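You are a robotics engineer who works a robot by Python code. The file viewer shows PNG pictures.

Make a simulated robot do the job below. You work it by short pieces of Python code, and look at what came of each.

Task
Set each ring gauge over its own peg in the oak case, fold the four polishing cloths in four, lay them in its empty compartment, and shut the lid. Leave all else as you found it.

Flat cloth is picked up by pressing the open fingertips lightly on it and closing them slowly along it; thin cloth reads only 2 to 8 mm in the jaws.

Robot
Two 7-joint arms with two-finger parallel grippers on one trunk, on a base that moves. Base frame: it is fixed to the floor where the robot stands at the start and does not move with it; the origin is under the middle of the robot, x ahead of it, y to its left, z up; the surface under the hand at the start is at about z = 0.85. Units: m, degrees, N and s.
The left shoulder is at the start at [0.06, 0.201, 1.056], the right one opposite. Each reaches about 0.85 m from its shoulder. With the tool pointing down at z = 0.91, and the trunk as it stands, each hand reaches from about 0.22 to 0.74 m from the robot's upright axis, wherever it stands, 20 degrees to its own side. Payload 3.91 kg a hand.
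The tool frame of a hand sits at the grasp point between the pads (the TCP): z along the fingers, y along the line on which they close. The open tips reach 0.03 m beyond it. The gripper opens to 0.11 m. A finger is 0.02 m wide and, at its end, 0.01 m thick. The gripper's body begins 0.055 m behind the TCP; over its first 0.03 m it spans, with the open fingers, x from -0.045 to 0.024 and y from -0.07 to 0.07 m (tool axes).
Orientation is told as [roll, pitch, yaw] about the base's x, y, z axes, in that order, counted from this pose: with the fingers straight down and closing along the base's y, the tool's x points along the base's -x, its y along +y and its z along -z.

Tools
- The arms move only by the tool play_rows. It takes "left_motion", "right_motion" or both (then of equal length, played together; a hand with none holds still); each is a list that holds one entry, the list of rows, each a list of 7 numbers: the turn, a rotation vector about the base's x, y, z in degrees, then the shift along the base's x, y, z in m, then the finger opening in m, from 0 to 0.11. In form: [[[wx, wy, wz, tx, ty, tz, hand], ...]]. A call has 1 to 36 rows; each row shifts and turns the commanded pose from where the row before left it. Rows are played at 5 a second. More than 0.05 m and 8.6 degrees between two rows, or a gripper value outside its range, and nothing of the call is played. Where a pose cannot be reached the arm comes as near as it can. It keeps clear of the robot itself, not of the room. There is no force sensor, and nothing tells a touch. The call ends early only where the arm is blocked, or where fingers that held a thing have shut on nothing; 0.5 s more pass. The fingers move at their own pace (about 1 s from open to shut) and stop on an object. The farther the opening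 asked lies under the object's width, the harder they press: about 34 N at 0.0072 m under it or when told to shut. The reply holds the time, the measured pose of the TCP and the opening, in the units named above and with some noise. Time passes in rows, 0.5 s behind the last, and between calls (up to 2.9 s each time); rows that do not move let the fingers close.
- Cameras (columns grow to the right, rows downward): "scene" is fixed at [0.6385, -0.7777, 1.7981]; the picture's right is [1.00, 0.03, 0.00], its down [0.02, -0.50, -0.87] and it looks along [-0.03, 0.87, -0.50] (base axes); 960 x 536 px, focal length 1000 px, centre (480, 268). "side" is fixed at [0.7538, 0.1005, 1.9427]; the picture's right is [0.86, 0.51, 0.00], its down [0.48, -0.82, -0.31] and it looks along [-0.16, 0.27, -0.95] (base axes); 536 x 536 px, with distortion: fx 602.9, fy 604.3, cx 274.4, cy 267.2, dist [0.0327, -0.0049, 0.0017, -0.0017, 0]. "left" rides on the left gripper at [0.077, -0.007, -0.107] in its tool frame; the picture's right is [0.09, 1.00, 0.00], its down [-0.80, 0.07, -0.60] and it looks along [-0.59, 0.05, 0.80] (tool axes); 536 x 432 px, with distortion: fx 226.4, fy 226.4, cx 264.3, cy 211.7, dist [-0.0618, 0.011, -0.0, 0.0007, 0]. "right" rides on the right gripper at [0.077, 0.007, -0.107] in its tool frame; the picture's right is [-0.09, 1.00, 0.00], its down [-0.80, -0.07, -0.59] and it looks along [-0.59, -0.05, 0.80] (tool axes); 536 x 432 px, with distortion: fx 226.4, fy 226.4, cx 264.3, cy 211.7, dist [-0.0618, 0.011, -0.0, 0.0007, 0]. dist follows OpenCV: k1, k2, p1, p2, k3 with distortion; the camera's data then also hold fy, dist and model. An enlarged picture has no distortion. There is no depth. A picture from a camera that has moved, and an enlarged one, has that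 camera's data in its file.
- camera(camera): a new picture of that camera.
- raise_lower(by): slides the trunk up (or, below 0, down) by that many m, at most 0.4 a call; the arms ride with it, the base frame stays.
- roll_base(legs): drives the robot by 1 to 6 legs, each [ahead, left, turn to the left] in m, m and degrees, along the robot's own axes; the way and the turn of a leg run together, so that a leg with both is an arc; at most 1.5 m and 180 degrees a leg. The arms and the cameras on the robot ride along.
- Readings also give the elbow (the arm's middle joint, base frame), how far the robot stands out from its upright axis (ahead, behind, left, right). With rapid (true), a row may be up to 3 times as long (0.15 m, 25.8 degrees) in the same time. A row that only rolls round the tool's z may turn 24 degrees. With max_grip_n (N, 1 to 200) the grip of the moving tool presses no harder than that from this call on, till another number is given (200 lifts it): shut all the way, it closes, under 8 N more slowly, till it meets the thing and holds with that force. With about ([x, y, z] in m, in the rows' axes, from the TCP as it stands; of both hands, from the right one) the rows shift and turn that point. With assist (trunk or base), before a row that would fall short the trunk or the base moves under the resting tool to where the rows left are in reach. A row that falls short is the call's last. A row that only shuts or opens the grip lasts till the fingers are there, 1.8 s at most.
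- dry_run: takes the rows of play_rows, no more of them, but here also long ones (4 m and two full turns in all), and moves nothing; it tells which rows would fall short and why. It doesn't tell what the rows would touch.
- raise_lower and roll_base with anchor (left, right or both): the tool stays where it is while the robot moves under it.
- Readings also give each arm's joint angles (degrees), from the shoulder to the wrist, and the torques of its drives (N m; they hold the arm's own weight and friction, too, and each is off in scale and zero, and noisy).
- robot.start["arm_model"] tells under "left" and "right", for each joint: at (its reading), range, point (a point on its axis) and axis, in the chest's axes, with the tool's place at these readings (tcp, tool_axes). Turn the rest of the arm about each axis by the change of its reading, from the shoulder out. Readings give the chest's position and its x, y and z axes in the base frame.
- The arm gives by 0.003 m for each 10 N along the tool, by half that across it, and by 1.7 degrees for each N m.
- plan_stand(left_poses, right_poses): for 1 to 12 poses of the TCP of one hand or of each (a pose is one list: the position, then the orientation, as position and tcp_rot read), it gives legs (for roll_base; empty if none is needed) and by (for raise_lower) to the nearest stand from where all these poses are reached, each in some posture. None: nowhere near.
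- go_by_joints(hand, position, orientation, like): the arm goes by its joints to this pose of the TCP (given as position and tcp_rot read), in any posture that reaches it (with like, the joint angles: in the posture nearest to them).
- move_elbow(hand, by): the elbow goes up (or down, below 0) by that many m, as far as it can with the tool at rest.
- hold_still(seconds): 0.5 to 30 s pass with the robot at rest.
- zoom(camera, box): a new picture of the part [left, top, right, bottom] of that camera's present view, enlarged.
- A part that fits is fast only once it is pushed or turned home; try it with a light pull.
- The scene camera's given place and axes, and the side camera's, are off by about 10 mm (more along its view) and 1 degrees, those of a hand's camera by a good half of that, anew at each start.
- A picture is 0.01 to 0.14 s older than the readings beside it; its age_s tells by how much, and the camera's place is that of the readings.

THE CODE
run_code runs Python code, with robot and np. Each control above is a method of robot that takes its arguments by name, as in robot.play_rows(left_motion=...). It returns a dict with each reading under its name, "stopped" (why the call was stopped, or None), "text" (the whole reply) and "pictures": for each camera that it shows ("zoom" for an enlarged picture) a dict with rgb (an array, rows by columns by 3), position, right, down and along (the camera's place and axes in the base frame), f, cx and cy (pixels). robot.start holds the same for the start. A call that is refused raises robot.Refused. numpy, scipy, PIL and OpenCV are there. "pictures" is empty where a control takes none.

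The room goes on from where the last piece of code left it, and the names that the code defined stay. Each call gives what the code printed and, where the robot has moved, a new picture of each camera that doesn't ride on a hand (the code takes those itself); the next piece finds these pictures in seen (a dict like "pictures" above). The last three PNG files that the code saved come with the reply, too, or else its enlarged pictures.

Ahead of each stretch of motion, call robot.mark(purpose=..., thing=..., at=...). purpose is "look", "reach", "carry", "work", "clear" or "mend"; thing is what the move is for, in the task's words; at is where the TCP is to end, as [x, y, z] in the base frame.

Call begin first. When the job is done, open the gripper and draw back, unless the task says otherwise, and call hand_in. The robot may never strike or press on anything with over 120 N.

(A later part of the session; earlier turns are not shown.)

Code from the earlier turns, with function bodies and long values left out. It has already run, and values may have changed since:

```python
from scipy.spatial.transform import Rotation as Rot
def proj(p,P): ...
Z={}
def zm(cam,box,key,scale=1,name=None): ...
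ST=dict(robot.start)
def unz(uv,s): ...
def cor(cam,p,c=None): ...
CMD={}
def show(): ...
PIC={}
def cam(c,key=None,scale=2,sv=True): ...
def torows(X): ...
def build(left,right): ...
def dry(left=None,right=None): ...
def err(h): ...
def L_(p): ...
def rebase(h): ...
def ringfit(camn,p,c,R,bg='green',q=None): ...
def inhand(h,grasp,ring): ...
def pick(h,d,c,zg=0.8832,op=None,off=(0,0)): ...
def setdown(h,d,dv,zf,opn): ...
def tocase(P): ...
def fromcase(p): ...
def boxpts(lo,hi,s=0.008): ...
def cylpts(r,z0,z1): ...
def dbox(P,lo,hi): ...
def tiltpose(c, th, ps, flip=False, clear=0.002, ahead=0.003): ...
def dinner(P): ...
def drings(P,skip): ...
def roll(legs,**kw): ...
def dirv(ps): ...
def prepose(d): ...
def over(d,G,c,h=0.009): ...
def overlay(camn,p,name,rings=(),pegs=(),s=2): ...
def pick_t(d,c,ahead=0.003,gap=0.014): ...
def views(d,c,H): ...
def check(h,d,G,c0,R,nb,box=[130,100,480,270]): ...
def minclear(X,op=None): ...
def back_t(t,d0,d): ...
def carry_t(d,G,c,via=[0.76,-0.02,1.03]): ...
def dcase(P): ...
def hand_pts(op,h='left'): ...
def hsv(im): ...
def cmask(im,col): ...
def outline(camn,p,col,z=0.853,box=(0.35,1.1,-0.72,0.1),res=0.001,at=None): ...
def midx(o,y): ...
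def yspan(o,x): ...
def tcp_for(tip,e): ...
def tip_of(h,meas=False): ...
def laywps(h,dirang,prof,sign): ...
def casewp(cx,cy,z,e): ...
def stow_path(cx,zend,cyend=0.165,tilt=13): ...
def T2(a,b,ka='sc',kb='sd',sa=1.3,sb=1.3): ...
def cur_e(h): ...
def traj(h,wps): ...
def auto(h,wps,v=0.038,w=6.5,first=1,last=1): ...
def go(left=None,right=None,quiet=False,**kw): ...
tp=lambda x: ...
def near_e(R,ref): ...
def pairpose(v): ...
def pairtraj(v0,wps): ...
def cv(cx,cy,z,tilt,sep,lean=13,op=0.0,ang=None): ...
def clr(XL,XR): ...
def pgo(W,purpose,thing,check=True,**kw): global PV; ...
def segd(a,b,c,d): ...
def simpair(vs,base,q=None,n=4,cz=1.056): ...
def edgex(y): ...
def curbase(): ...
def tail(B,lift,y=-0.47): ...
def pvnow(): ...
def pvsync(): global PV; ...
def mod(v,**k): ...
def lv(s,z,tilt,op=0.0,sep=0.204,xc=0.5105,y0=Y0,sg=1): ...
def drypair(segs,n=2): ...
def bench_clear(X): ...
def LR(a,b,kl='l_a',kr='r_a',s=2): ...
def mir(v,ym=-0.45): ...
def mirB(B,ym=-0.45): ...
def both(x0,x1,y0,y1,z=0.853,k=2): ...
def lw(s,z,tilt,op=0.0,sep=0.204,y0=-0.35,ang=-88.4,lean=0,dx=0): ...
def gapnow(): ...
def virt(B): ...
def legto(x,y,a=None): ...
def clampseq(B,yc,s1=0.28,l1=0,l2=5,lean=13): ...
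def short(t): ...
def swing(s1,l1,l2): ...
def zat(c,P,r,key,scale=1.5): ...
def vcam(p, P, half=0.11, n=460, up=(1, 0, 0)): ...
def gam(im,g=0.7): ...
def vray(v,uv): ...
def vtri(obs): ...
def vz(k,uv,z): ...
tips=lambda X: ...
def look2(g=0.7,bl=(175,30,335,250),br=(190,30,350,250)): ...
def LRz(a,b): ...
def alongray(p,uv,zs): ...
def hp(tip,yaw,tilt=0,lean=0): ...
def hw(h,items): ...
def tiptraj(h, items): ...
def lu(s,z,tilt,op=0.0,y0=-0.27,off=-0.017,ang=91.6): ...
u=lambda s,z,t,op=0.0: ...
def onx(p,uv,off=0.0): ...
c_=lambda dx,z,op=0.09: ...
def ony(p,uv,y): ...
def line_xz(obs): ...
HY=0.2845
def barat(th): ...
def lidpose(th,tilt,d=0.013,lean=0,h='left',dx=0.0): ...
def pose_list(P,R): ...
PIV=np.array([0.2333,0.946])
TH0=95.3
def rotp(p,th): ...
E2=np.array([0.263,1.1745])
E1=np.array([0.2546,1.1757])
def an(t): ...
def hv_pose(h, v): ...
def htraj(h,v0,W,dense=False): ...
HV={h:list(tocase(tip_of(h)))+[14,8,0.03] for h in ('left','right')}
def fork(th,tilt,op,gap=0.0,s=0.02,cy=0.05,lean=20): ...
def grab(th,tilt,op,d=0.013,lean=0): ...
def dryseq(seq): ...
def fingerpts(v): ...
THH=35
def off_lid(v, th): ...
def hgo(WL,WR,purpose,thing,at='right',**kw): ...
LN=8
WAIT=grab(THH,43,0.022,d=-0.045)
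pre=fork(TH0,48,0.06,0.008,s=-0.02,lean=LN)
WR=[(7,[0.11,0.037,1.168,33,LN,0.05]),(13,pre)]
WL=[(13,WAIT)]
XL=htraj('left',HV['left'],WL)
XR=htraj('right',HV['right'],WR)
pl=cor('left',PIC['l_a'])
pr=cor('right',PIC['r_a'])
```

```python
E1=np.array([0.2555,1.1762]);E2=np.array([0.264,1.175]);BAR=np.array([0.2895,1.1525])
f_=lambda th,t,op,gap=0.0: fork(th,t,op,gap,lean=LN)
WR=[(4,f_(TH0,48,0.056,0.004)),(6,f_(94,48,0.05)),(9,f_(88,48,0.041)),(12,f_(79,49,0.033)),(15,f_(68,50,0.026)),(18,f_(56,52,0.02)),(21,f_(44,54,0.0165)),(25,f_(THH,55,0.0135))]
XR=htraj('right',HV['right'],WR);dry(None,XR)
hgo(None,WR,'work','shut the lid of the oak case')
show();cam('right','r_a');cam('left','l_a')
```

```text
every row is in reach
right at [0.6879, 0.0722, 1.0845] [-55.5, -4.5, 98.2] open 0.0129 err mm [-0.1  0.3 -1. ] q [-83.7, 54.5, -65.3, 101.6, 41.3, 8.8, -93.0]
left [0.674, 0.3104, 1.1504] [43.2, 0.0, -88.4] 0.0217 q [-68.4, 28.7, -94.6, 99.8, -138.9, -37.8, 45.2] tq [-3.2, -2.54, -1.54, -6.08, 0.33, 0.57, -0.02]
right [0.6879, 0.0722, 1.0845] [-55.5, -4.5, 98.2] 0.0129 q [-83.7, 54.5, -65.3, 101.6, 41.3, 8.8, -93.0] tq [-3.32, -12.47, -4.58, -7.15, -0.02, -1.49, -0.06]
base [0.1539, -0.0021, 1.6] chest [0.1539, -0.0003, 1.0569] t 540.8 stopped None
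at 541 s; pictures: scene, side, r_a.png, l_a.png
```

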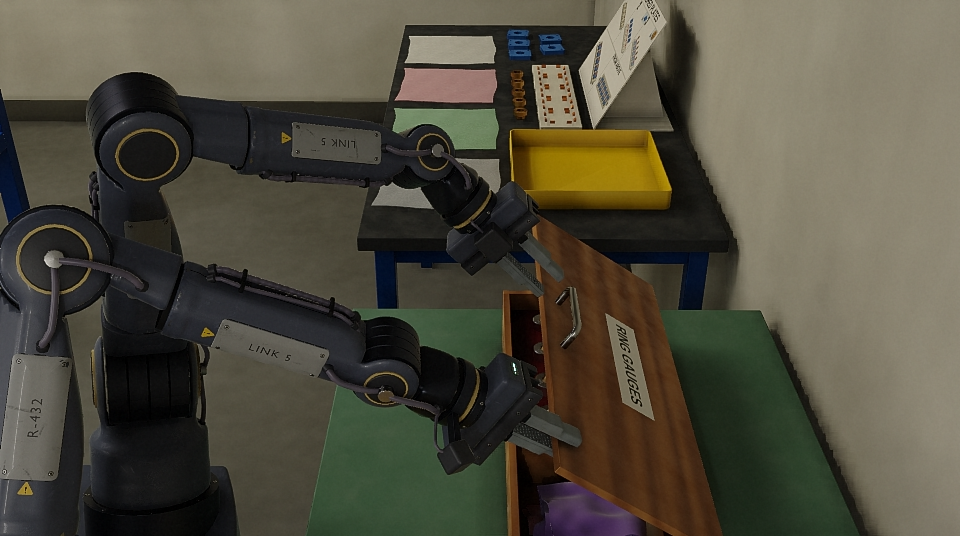

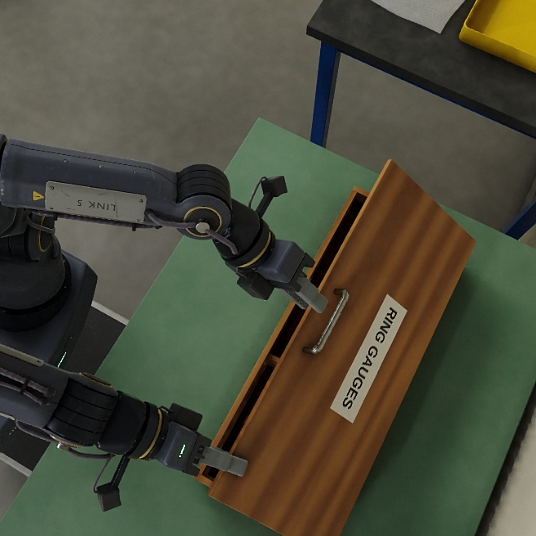

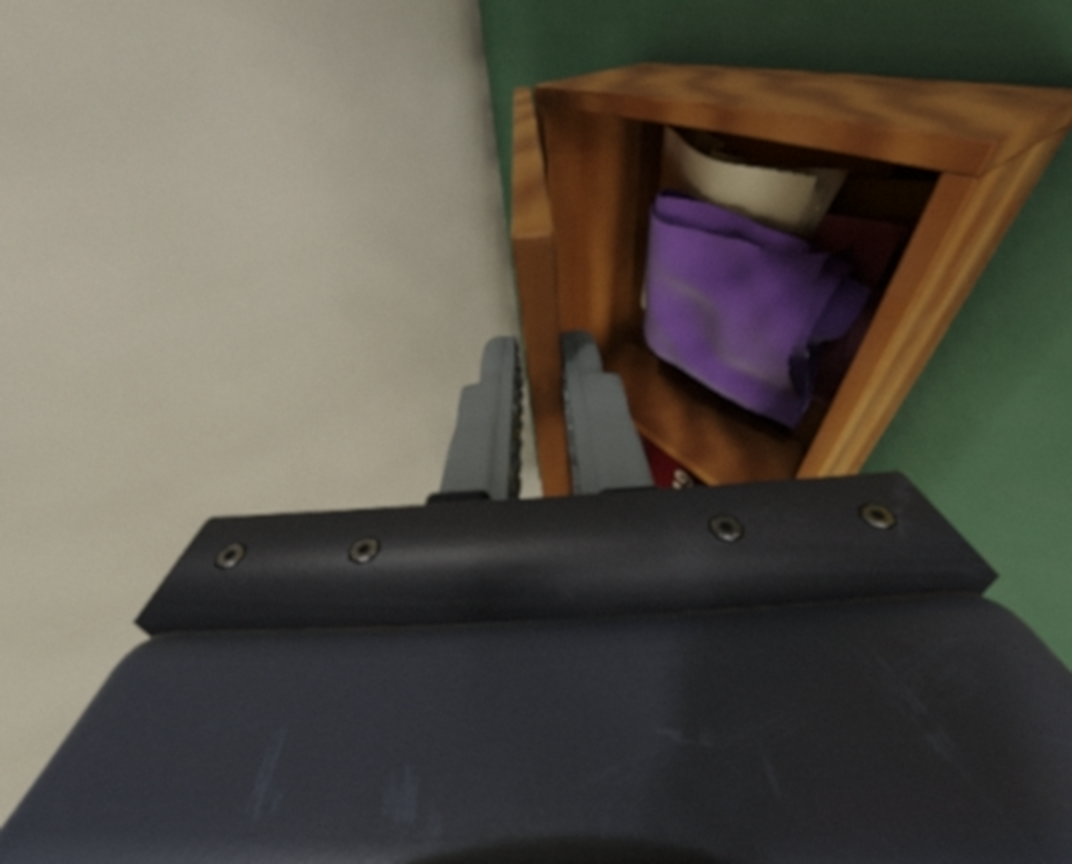

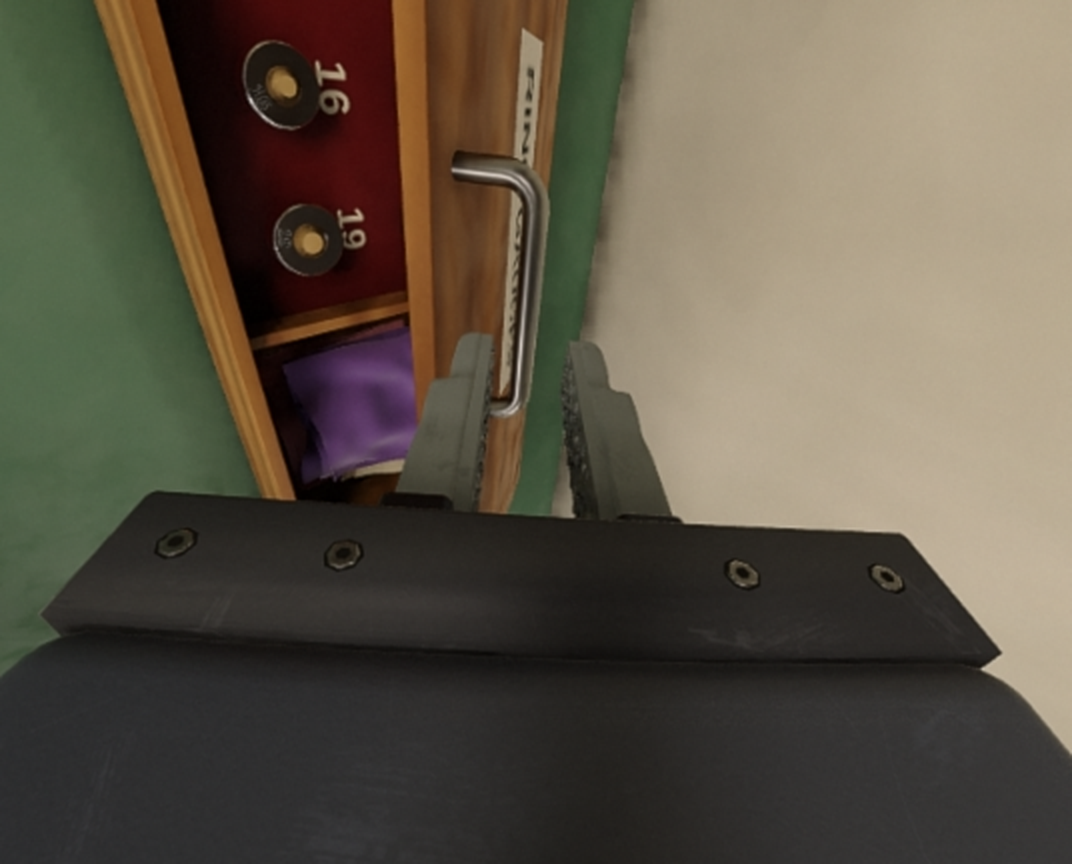

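```python
pl=cor('left',PIC['l_a'])
zm('scene',[530,270,630,360],'hc',1.3);zm('side',[285,275,375,365],'hs',1.3)
for th in (35,34,33.5,33):
    B_=rotp(BAR,th);print(th,np.round(B_,4),[np.round(proj(pl,np.array(fromcase([B_[0],y,B_[1]])))*2,1) for y in (0.32,0.2845,0.25)])
zm('left',[210,60,300,220],'zl',1.4)
```

```text
35 [0.0818 1.0971] [array([538. , 225.6]), array([529.2, 317.2]), array([522.4, 389.4])]
34 [0.0792 1.0945] [array([527.7, 224.6]), array([520.1, 316.3]), array([514.1, 388.6])]
33.5 [0.0779 1.0931] [array([522.6, 224.1]), array([515.5, 315.9]), array([510. , 388.2])]
33 [0.0766 1.0917] [array([517.4, 223.6]), array([510.9, 315.4]), array([505.9, 387.8])]
at 541 s; pictures: hc.png, hs.png, zl.png
```

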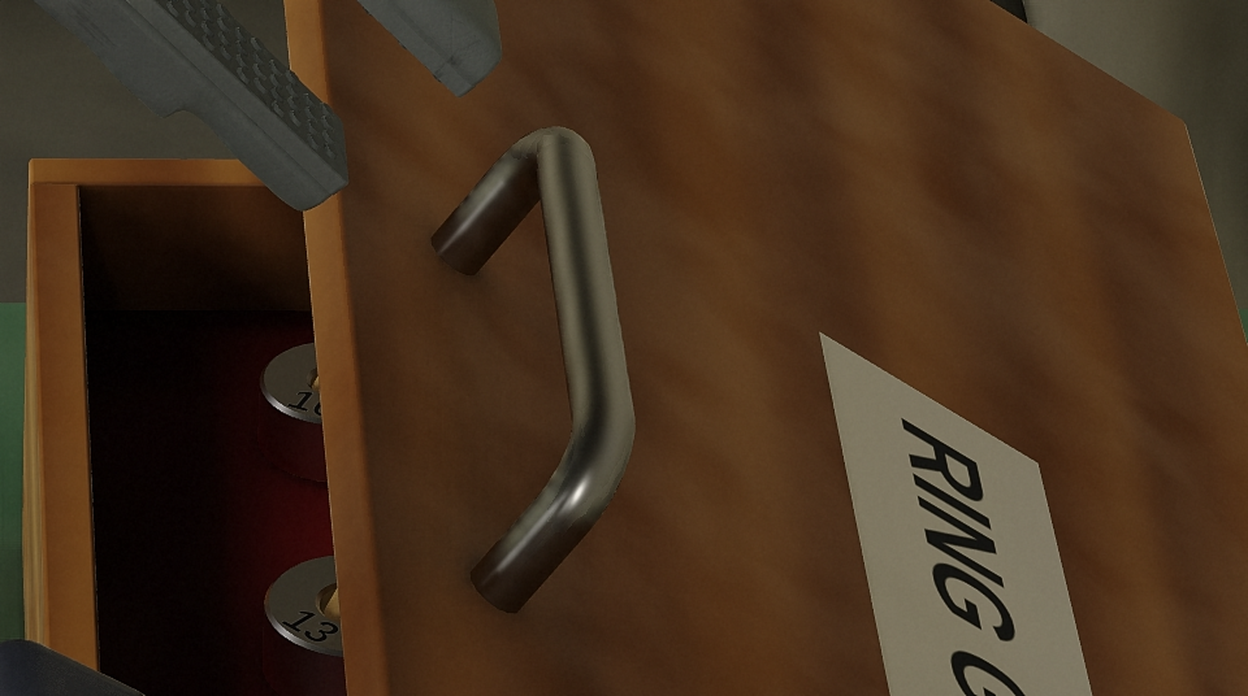

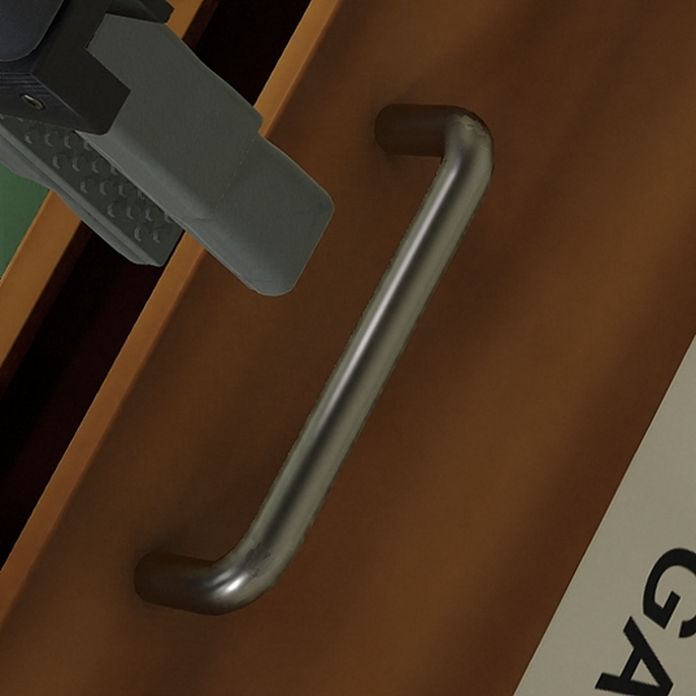

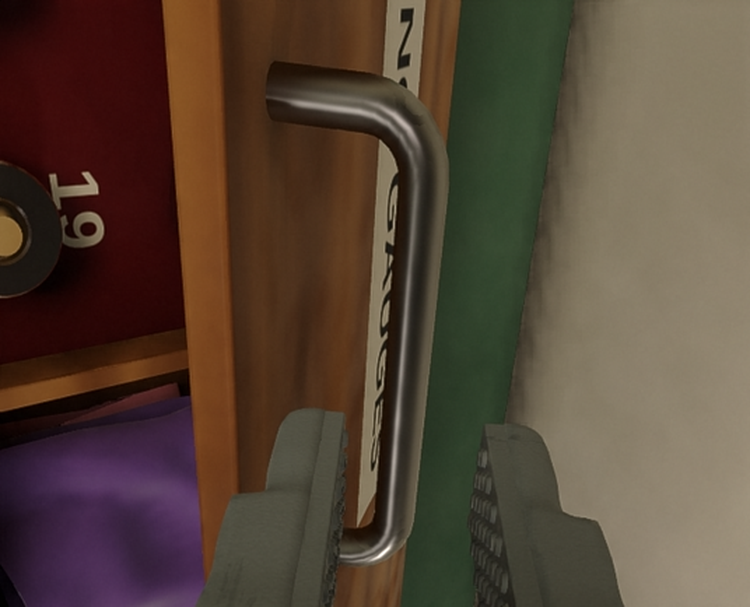

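```python
ps=cor('scene',Z['hc']);pd=cor('side',Z['hs'])
o=[(ps,[unz((571,200),1.3),unz((601,400),1.3)]),(pd,[unz((452,200),1.3),unz((283,510),1.3)]),(pl,[unz((535.5,225),2),unz((520.3,389),2)])]
bn,res=line_xz(o);print(bn,res,'r',np.linalg.norm(bn-PIV),'model r',np.linalg.norm(BAR-PIV))
print(line_xz(o[:2]),line_xz([o[0],o[2]]),line_xz(o[1:]))
print('dia',47/1.4/Z['zl']['f']*np.linalg.norm(np.array(fromcase([bn[0],0.315,bn[1]]))-pl['position']))
```

```text
[0.0829 1.0944] [-0.0002 -0.      0.0005 -0.0003  0.0001 -0.    ] r 0.21128823914264613 model r 0.21401095766338707
(array([0.083 , 1.0933]), array([-0.0001,  0.0001,  0.0004, -0.0004])) (array([0.0827, 1.0945]), array([-0.0001,  0.0001,  0.0001, -0.0001])) (array([0.083 , 1.0943]), array([ 0.0004, -0.0004,  0.0001, -0.0001]))
dia 0.010189587836370872
at 541 s; pictures: none, as the robot has not moved
```

```python
pzl=cor('left',Z['zl'])
e1,r1=line_xz([(ps,[unz((286,5),1.3),unz((343,650),1.3)]),(pzl,[unz((163,5),1.4),unz((203,550),1.4)]),(pd,[unz((310,5),1.3),unz((5,555),1.3)])])
e2,r2=line_xz([(ps,[unz((323,5),1.3),unz((384,650),1.3)]),(pzl,[unz((219,5),1.4),unz((238,470),1.4)]),(pd,[unz((338,10),1.3),unz((5,622),1.3)])])
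ang=lambda p: np.degrees(np.arctan2(p[1]-PIV[1],PIV[0]-p[0]))
print(e1,r1,ang(e1),np.linalg.norm(e1-PIV));print(e2,r2,ang(e2),np.linalg.norm(e2-PIV));print(ang(bn))
rim,r3=line_xz([(ps,[unz((78,200),1.3),unz((97,640),1.3)]),(pl,[unz((160,10),2),unz((295,490),2)])]);print('front rim inner',rim,r3)
```

```text
[0.0404 1.0746] [-0.0001 -0.0001 -0.0001  0.0001  0.0004 -0.0002] 33.6900675259798 0.23183694701233454
[0.0463 1.0813] [-0.0003 -0.0005  0.      0.0002  0.0002  0.0003] 35.88684442492456 0.23081397271395854
44.61649984017306
front rim inner [0.0084 0.9513] [-0.0001  0.0001 -0.0004  0.0004]
at 541 s; pictures: none, as the robot has not moved
```

```python
THN=33.7
BAR=rotp(bn,2*TH0-THN);print(rotp(BAR,THN),bn,rotp(BAR,0))
g=grab(THN,44,0.022);print(off_lid(g,THN).T)
WL=[(5,g),(6,grab(THN,44,0.0)),(8,grab(THN,44,0.0))]
XL=htraj('left',HV['left'],WL);dry(XL,None)
hgo(WL,None,'reach','the handle of the lid',at='left',max_grip_n=15)
show();cam('left','l_a');cam('right','r_a')
```

```text
[0.0829 1.0944] [0.0829 1.0944] [0.0258 0.986 ]
[[ 0.197  0.199  0.227  0.282  0.192  0.19   0.216  0.271  0.292  0.262]
 [ 0.018  0.007  0.009  0.021  0.039  0.05   0.06   0.072 -0.022  0.115]]
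every row is in reach
left at [0.7145, 0.3115, 1.106] [44.1, 0.2, -88.7] open 0.0099 err mm [0.1 0.2 0.2] q [-52.0, 31.0, -77.7, 98.1, -131.2, -31.0, 38.5]
left [0.7145, 0.3115, 1.106] [44.1, 0.2, -88.7] 0.0099 q [-52.0, 31.0, -77.7, 98.1, -131.2, -31.0, 38.5] tq [-3.88, -5.84, -1.78, -7.39, 0.73, 0.79, 0.27]
right [0.6879, 0.0721, 1.0853] [-55.6, -4.5, 98.2] 0.0125 q [-83.7, 54.5, -65.4, 101.5, 41.3, 8.9, -93.0] tq [-2.79, -11.59, -4.13, -6.1, -0.03, -1.09, -0.03]
base [0.1539, -0.0021, 1.6] chest [0.1538, -0.0003, 1.0569] t 544.4 stopped None
at 544 s; pictures: scene, side, l_a.png, r_a.png
```

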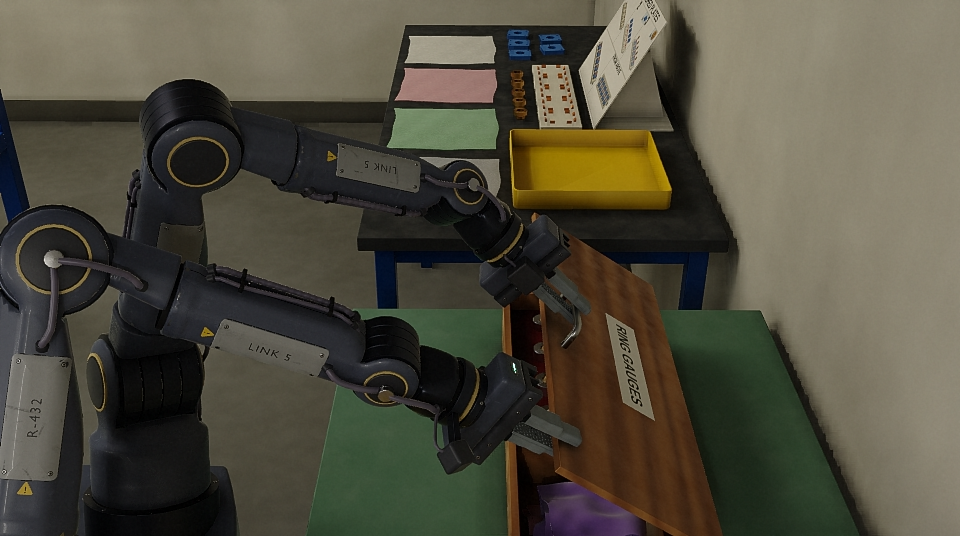

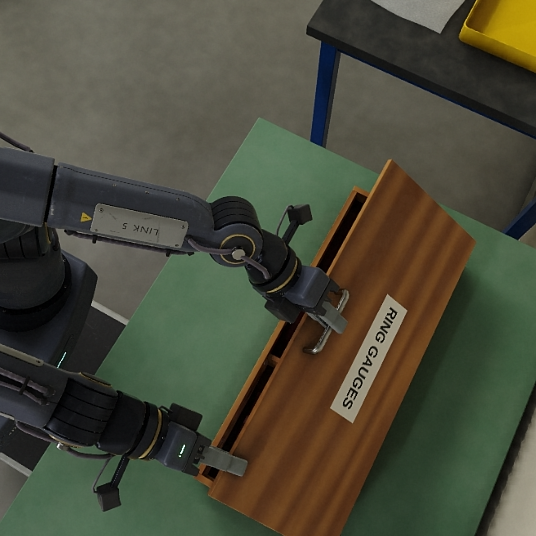

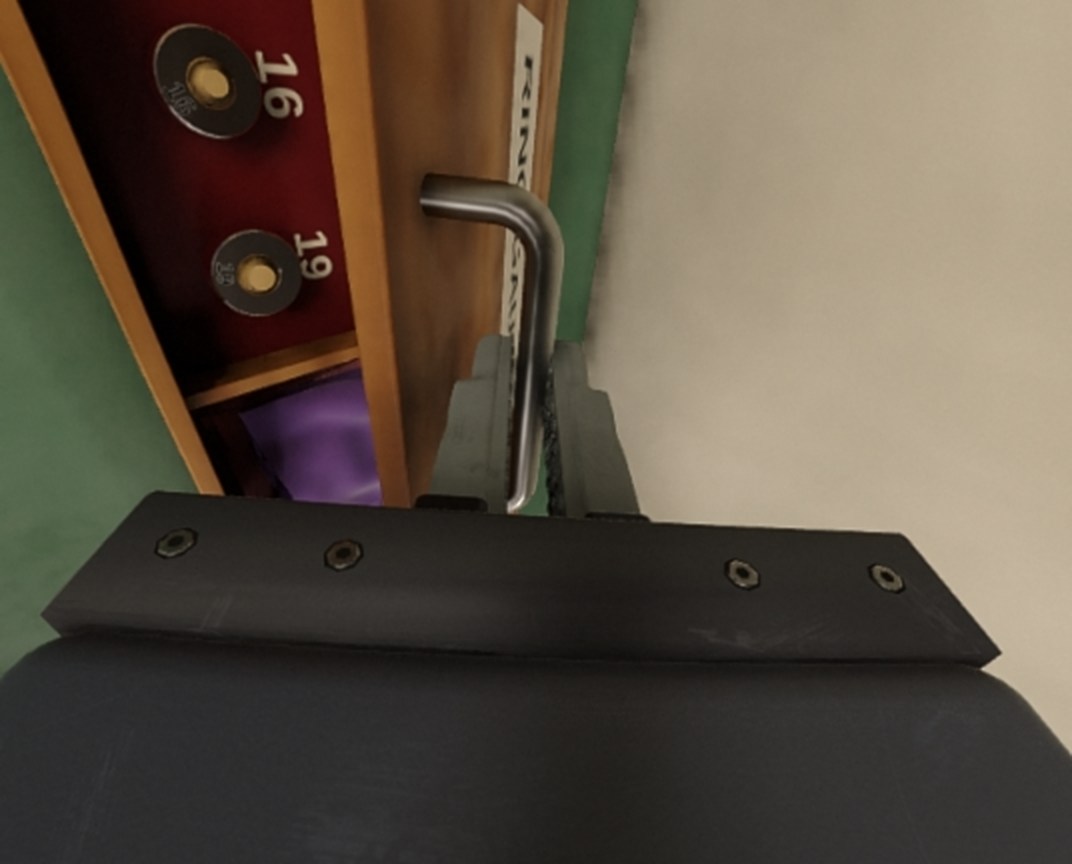

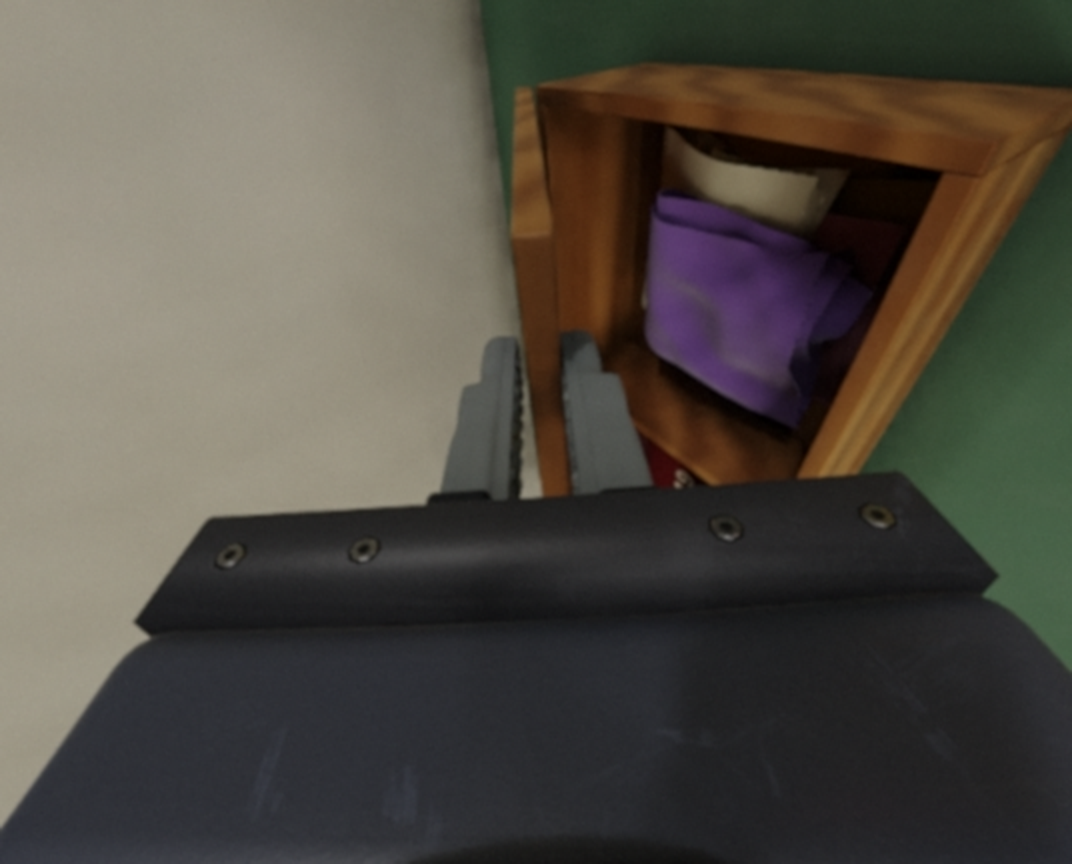

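```python
v0=HV['right'];a_,n_=an(55)
vb=list(v0);vb[0]-=0.05*a_[0]+0.001*n_[0];vb[2]-=0.05*a_[1]+0.001*n_[1];vb[1]-=0.007;vb[5]=0.035
WR=[(2,v0[:5]+[0.028]),(6,vb),(12,[-0.085,0.01,1.135,42,LN,0.05])]
XR=htraj('right',HV['right'],WR);dry(None,XR)
hgo(None,WR,'clear','the lid of the oak case')
gl=lambda th: grab(th,44+(THN-th)*21/THN,0.0)
WL=[(3,gl(29)),(6,gl(21)),(9,gl(12.5)),(12,gl(5)),(14,gl(1.8)),(16,gl(0.4))]
XL=htraj('left',HV['left'],WL);dry(XL,None)
hgo(WL,None,'work','shut the lid of the oak case',at='left')
show();cam('left','l_a');cam('right','r_a')
```

```text
every row is in reach
right at [0.5466, 0.0275, 1.1559] [-42.3, -6.2, 97.0] open 0.0505 err mm [ 0.3 -0.4 -0.3] q [-114.1, 31.4, -80.5, 110.5, -2.9, 35.4, -55.6]
every row is in reach
left at [0.6542, 0.3098, 0.9935] [64.5, 0.4, -88.2] open 0.0099 err mm [-0.1  0.2 -0.7] q [-38.3, 38.0, -68.4, 129.0, -34.8, -48.5, -58.8]
left [0.6542, 0.3098, 0.9935] [64.5, 0.4, -88.2] 0.0099 q [-38.3, 38.0, -68.4, 129.0, -34.8, -48.5, -58.8] tq [-5.87, -8.47, -0.79, -4.46, 0.53, -1.96, 0.24]
right [0.5468, 0.0282, 1.1561] [-42.3, -6.2, 97.0] 0.0505 q [-114.1, 31.5, -80.5, 110.4, -2.8, 35.5, -55.6] tq [-0.98, -3.98, -1.53, -6.63, -0.22, -0.7, -0.04]
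base [0.1539, -0.0021, 1.6] chest [0.1536, -0.0003, 1.0564] t 553.0 stopped None
at 553 s; pictures: scene, side, l_a.png, r_a.png
```

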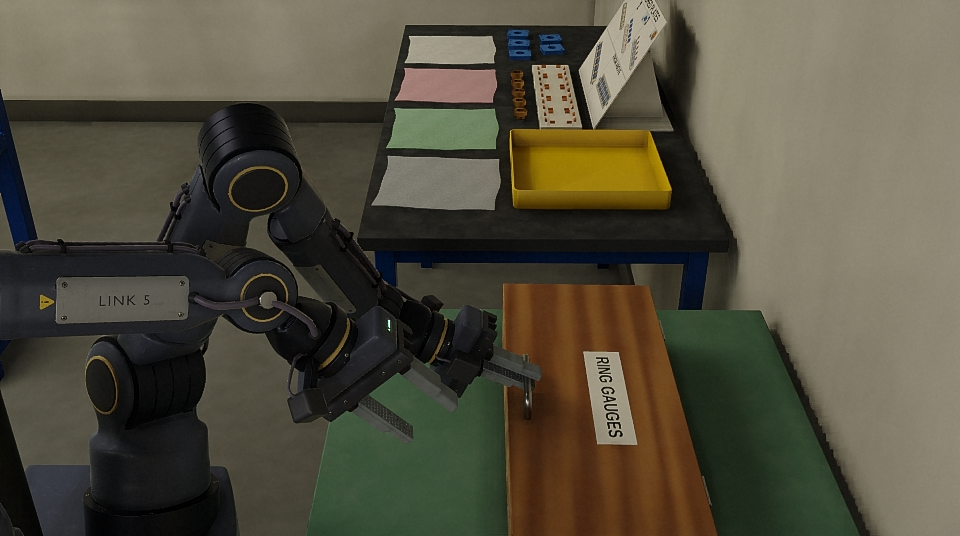

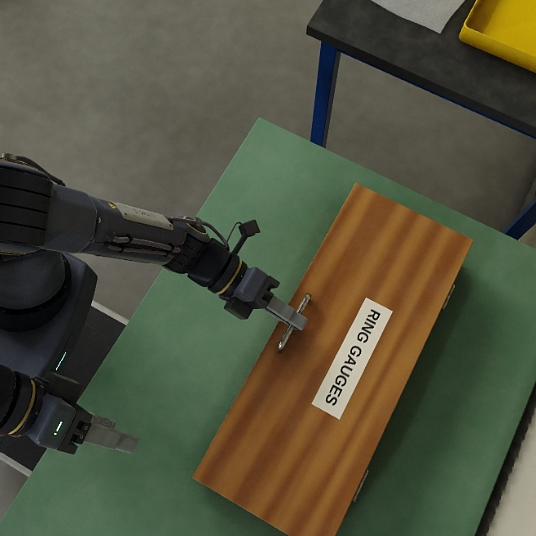

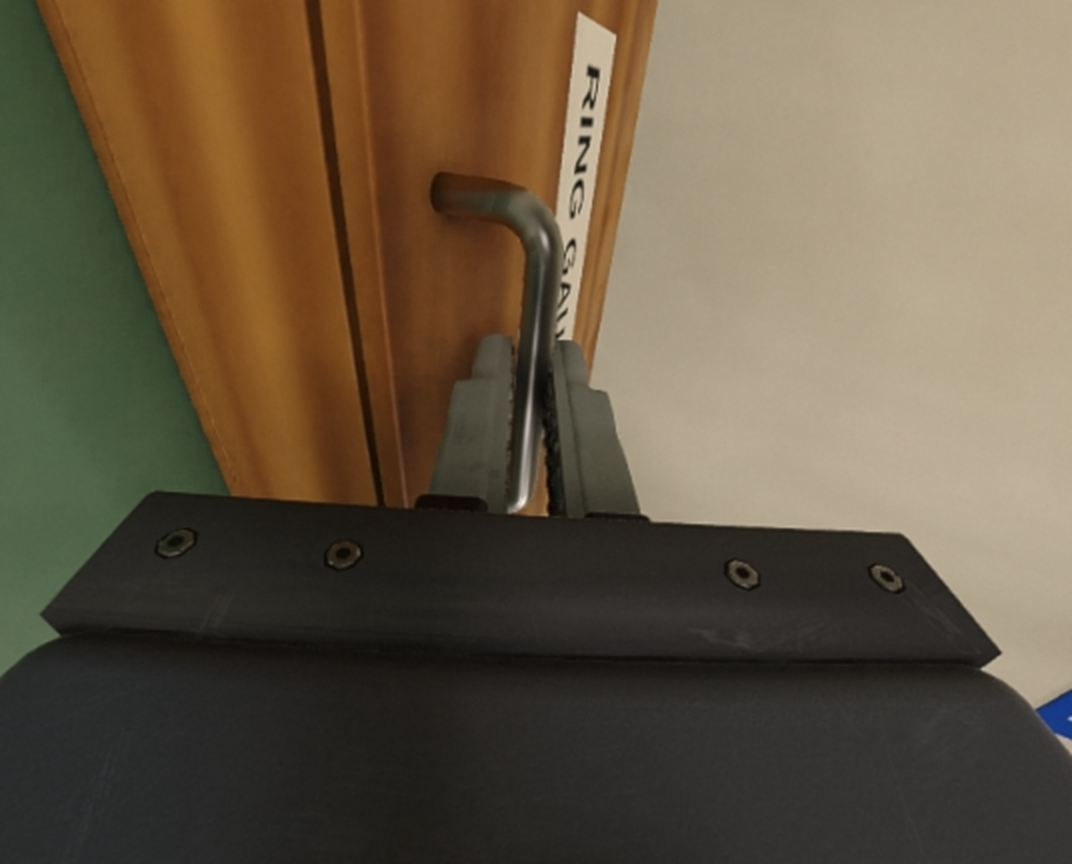

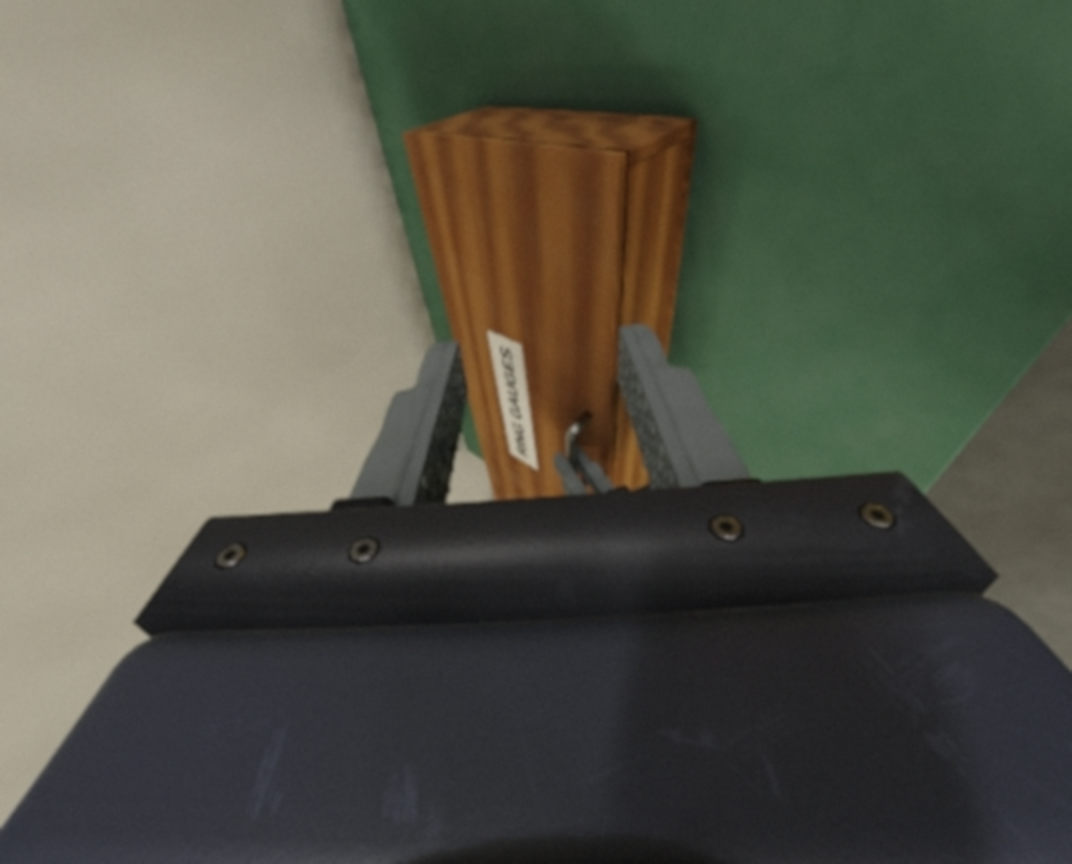

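```python
WL=[(2,grab(-0.25,65,0.0)),(3,grab(-0.25,65,0.021)),(5,grab(-0.25,65,0.021))]
hgo(WL,None,'work','shut the lid of the oak case',at='left')
cam('left','l_a');print(ST['left_opening'],ST['left_joint torques'])
zm('left',[120,20,300,220],'zl',1.4)
```

```text
left at [0.6543, 0.3086, 0.9923] [65.2, -0.1, -88.2] open 0.0209 err mm [ 0.5 -1.   0.5] q [-37.6, 38.6, -67.9, 129.2, -34.0, -50.1, -58.8]
0.0209 [-3.94, -8.25, -1.79, -3.19, 0.37, -0.86, 0.01]
at 555 s; pictures: scene, side, l_a.png, zl.png
```

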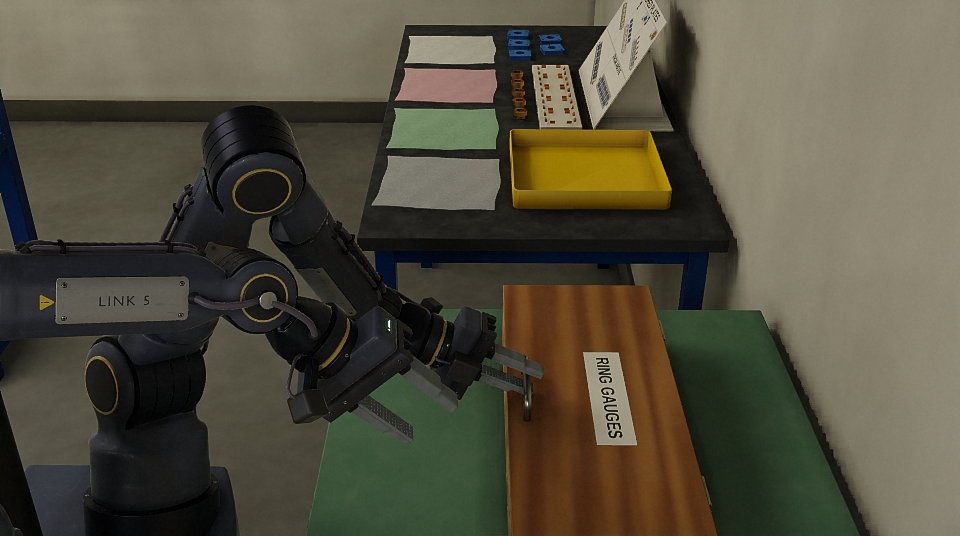

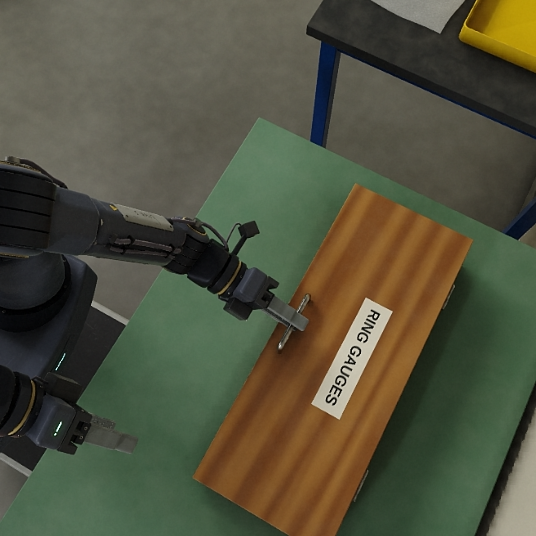

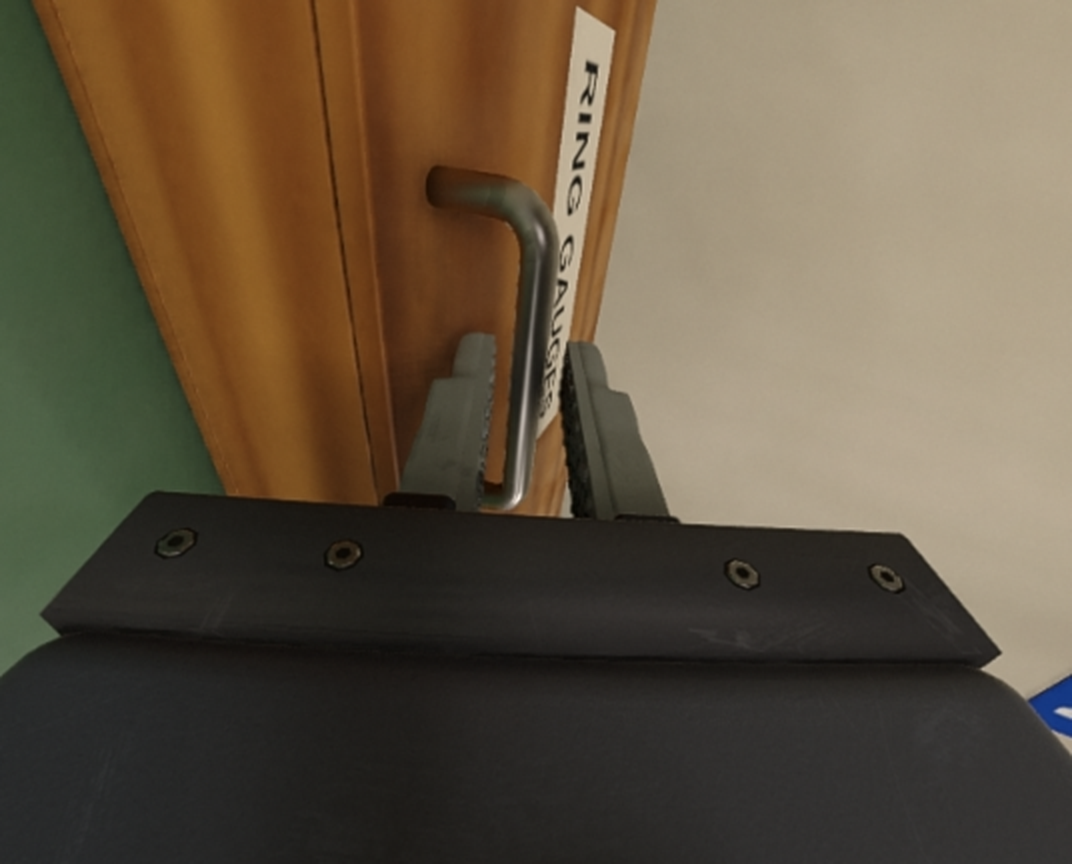

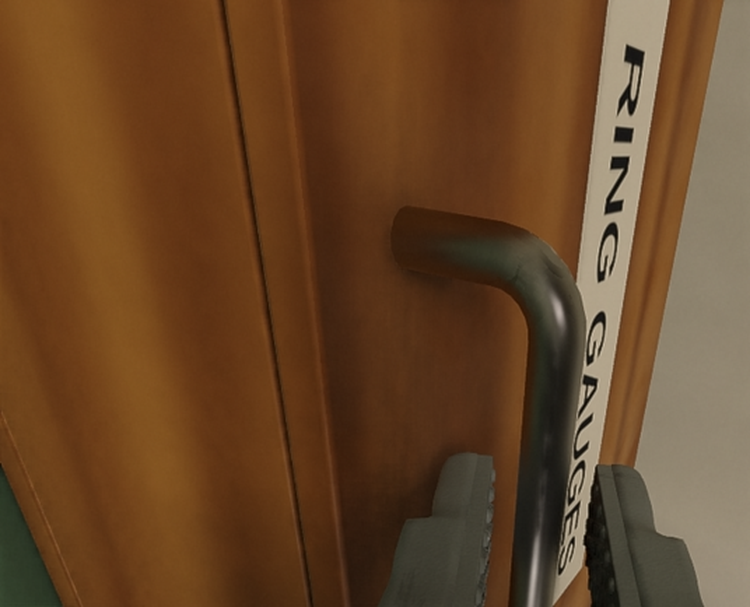

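```python
WL=[(4,grab(-0.25,65,0.021,d=-0.025)),(12,[-0.075,HY,1.105,48,0,0.06])]
XL=htraj('left',HV['left'],WL);dry(XL,None)
hgo(WL,None,'clear','the lid of the oak case',at='left',max_grip_n=200)
show();cam('left','l_a');cam('right','r_a')
pd=cor('side',cam('side',sv=False))
print([np.round(proj(pd,np.array(fromcase([x,y,0.9545]))),1) for x,y in((0,0),(0,0.569),(0.229,0.569))])
```

```text
every row is in reach
left at [0.5464, 0.3058, 1.1248] [48.1, 0.0, -88.5] open 0.06 err mm [ 0.3 -0.7  0.5] q [-98.1, 36.9, -133.0, 126.3, -118.5, -39.7, 16.9]
left [0.5464, 0.3058, 1.1248] [48.1, 0.0, -88.5] 0.06 q [-98.1, 36.9, -133.0, 126.3, -118.5, -39.7, 16.9] tq [-1.92, -0.56, -1.55, -5.86, 0.6, 0.27, -0.05]
right [0.5462, 0.0277, 1.1564] [-42.3, -6.2, 97.0] 0.0505 q [-114.1, 31.5, -80.5, 110.4, -2.8, 35.5, -55.6] tq [-1.17, -4.39, -1.55, -6.55, -0.22, -0.74, -0.05]
base [0.1539, -0.0021, 1.6] chest [0.153, -0.0008, 1.0565] t 557.5 stopped None
[array([192.4, 476.3]), array([355.8, 183.2]), array([473.4, 239.9])]
at 557 s; pictures: scene, side, l_a.png, r_a.png
```

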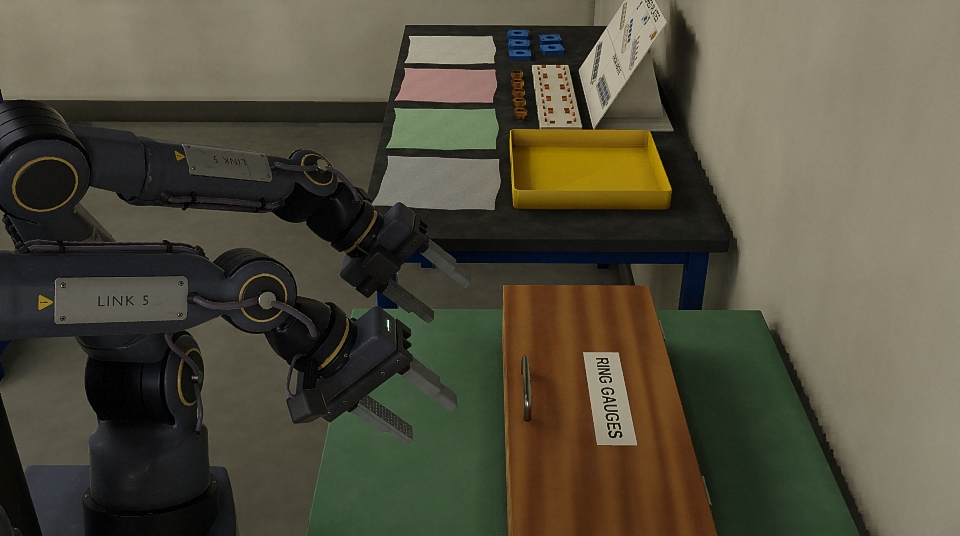

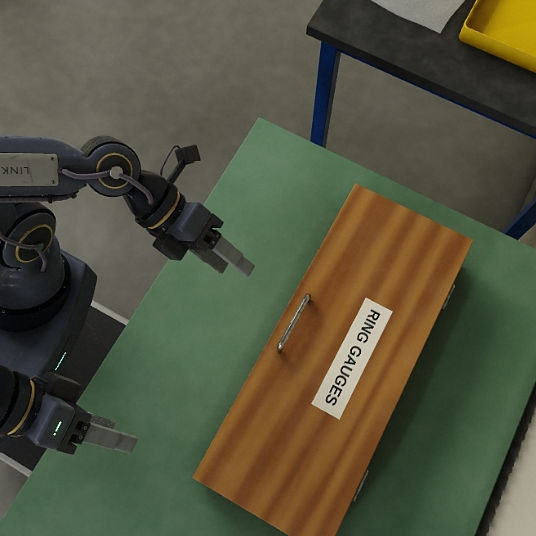

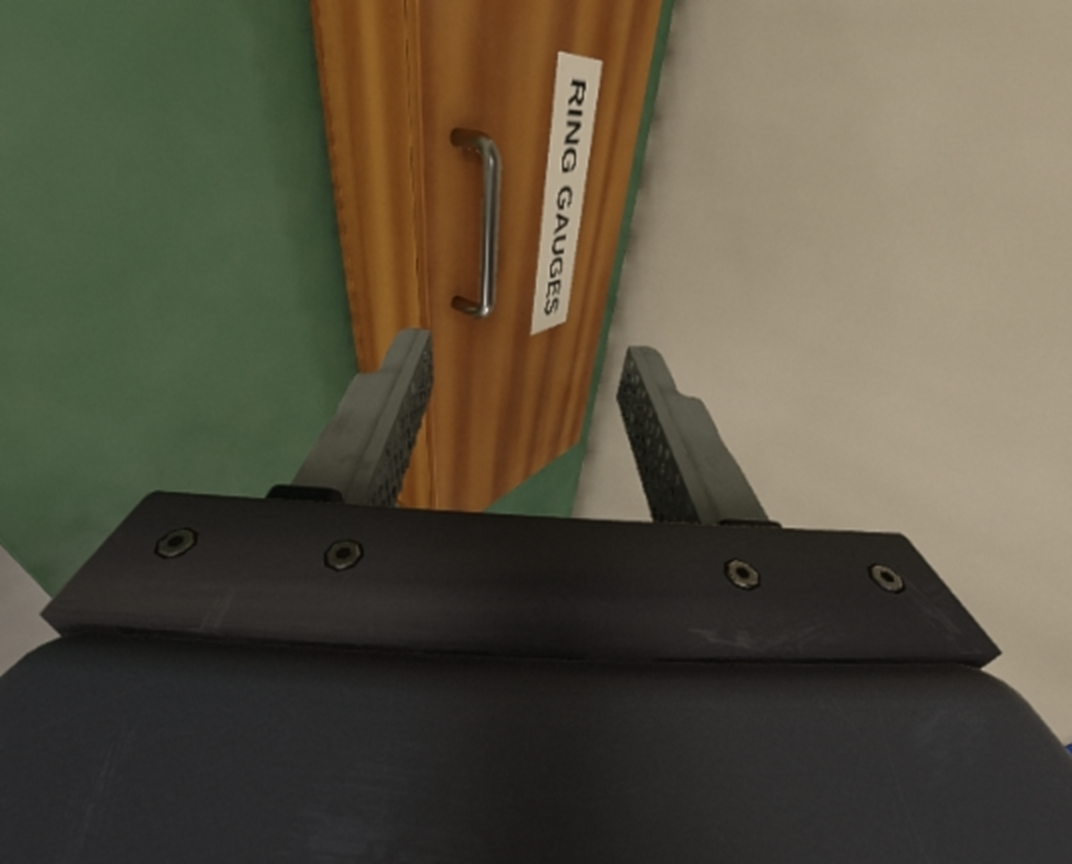

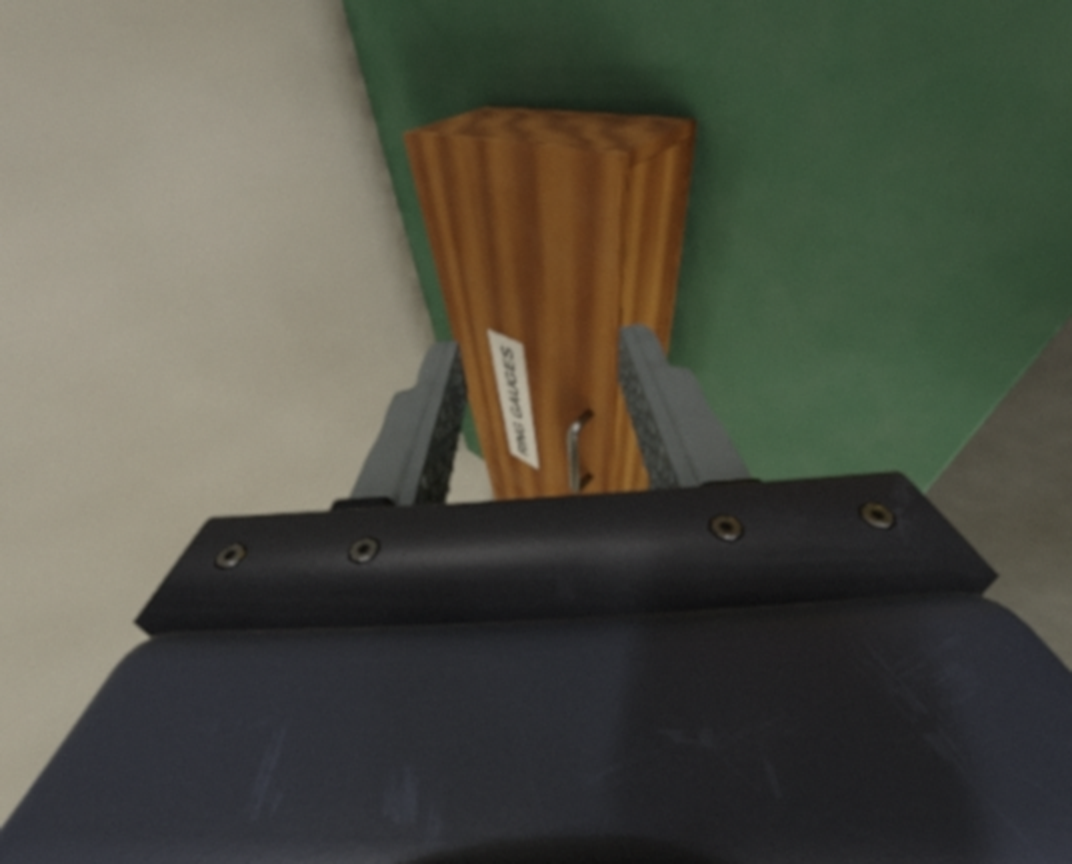

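Request:
hand_in()

```text
Handed in.
```

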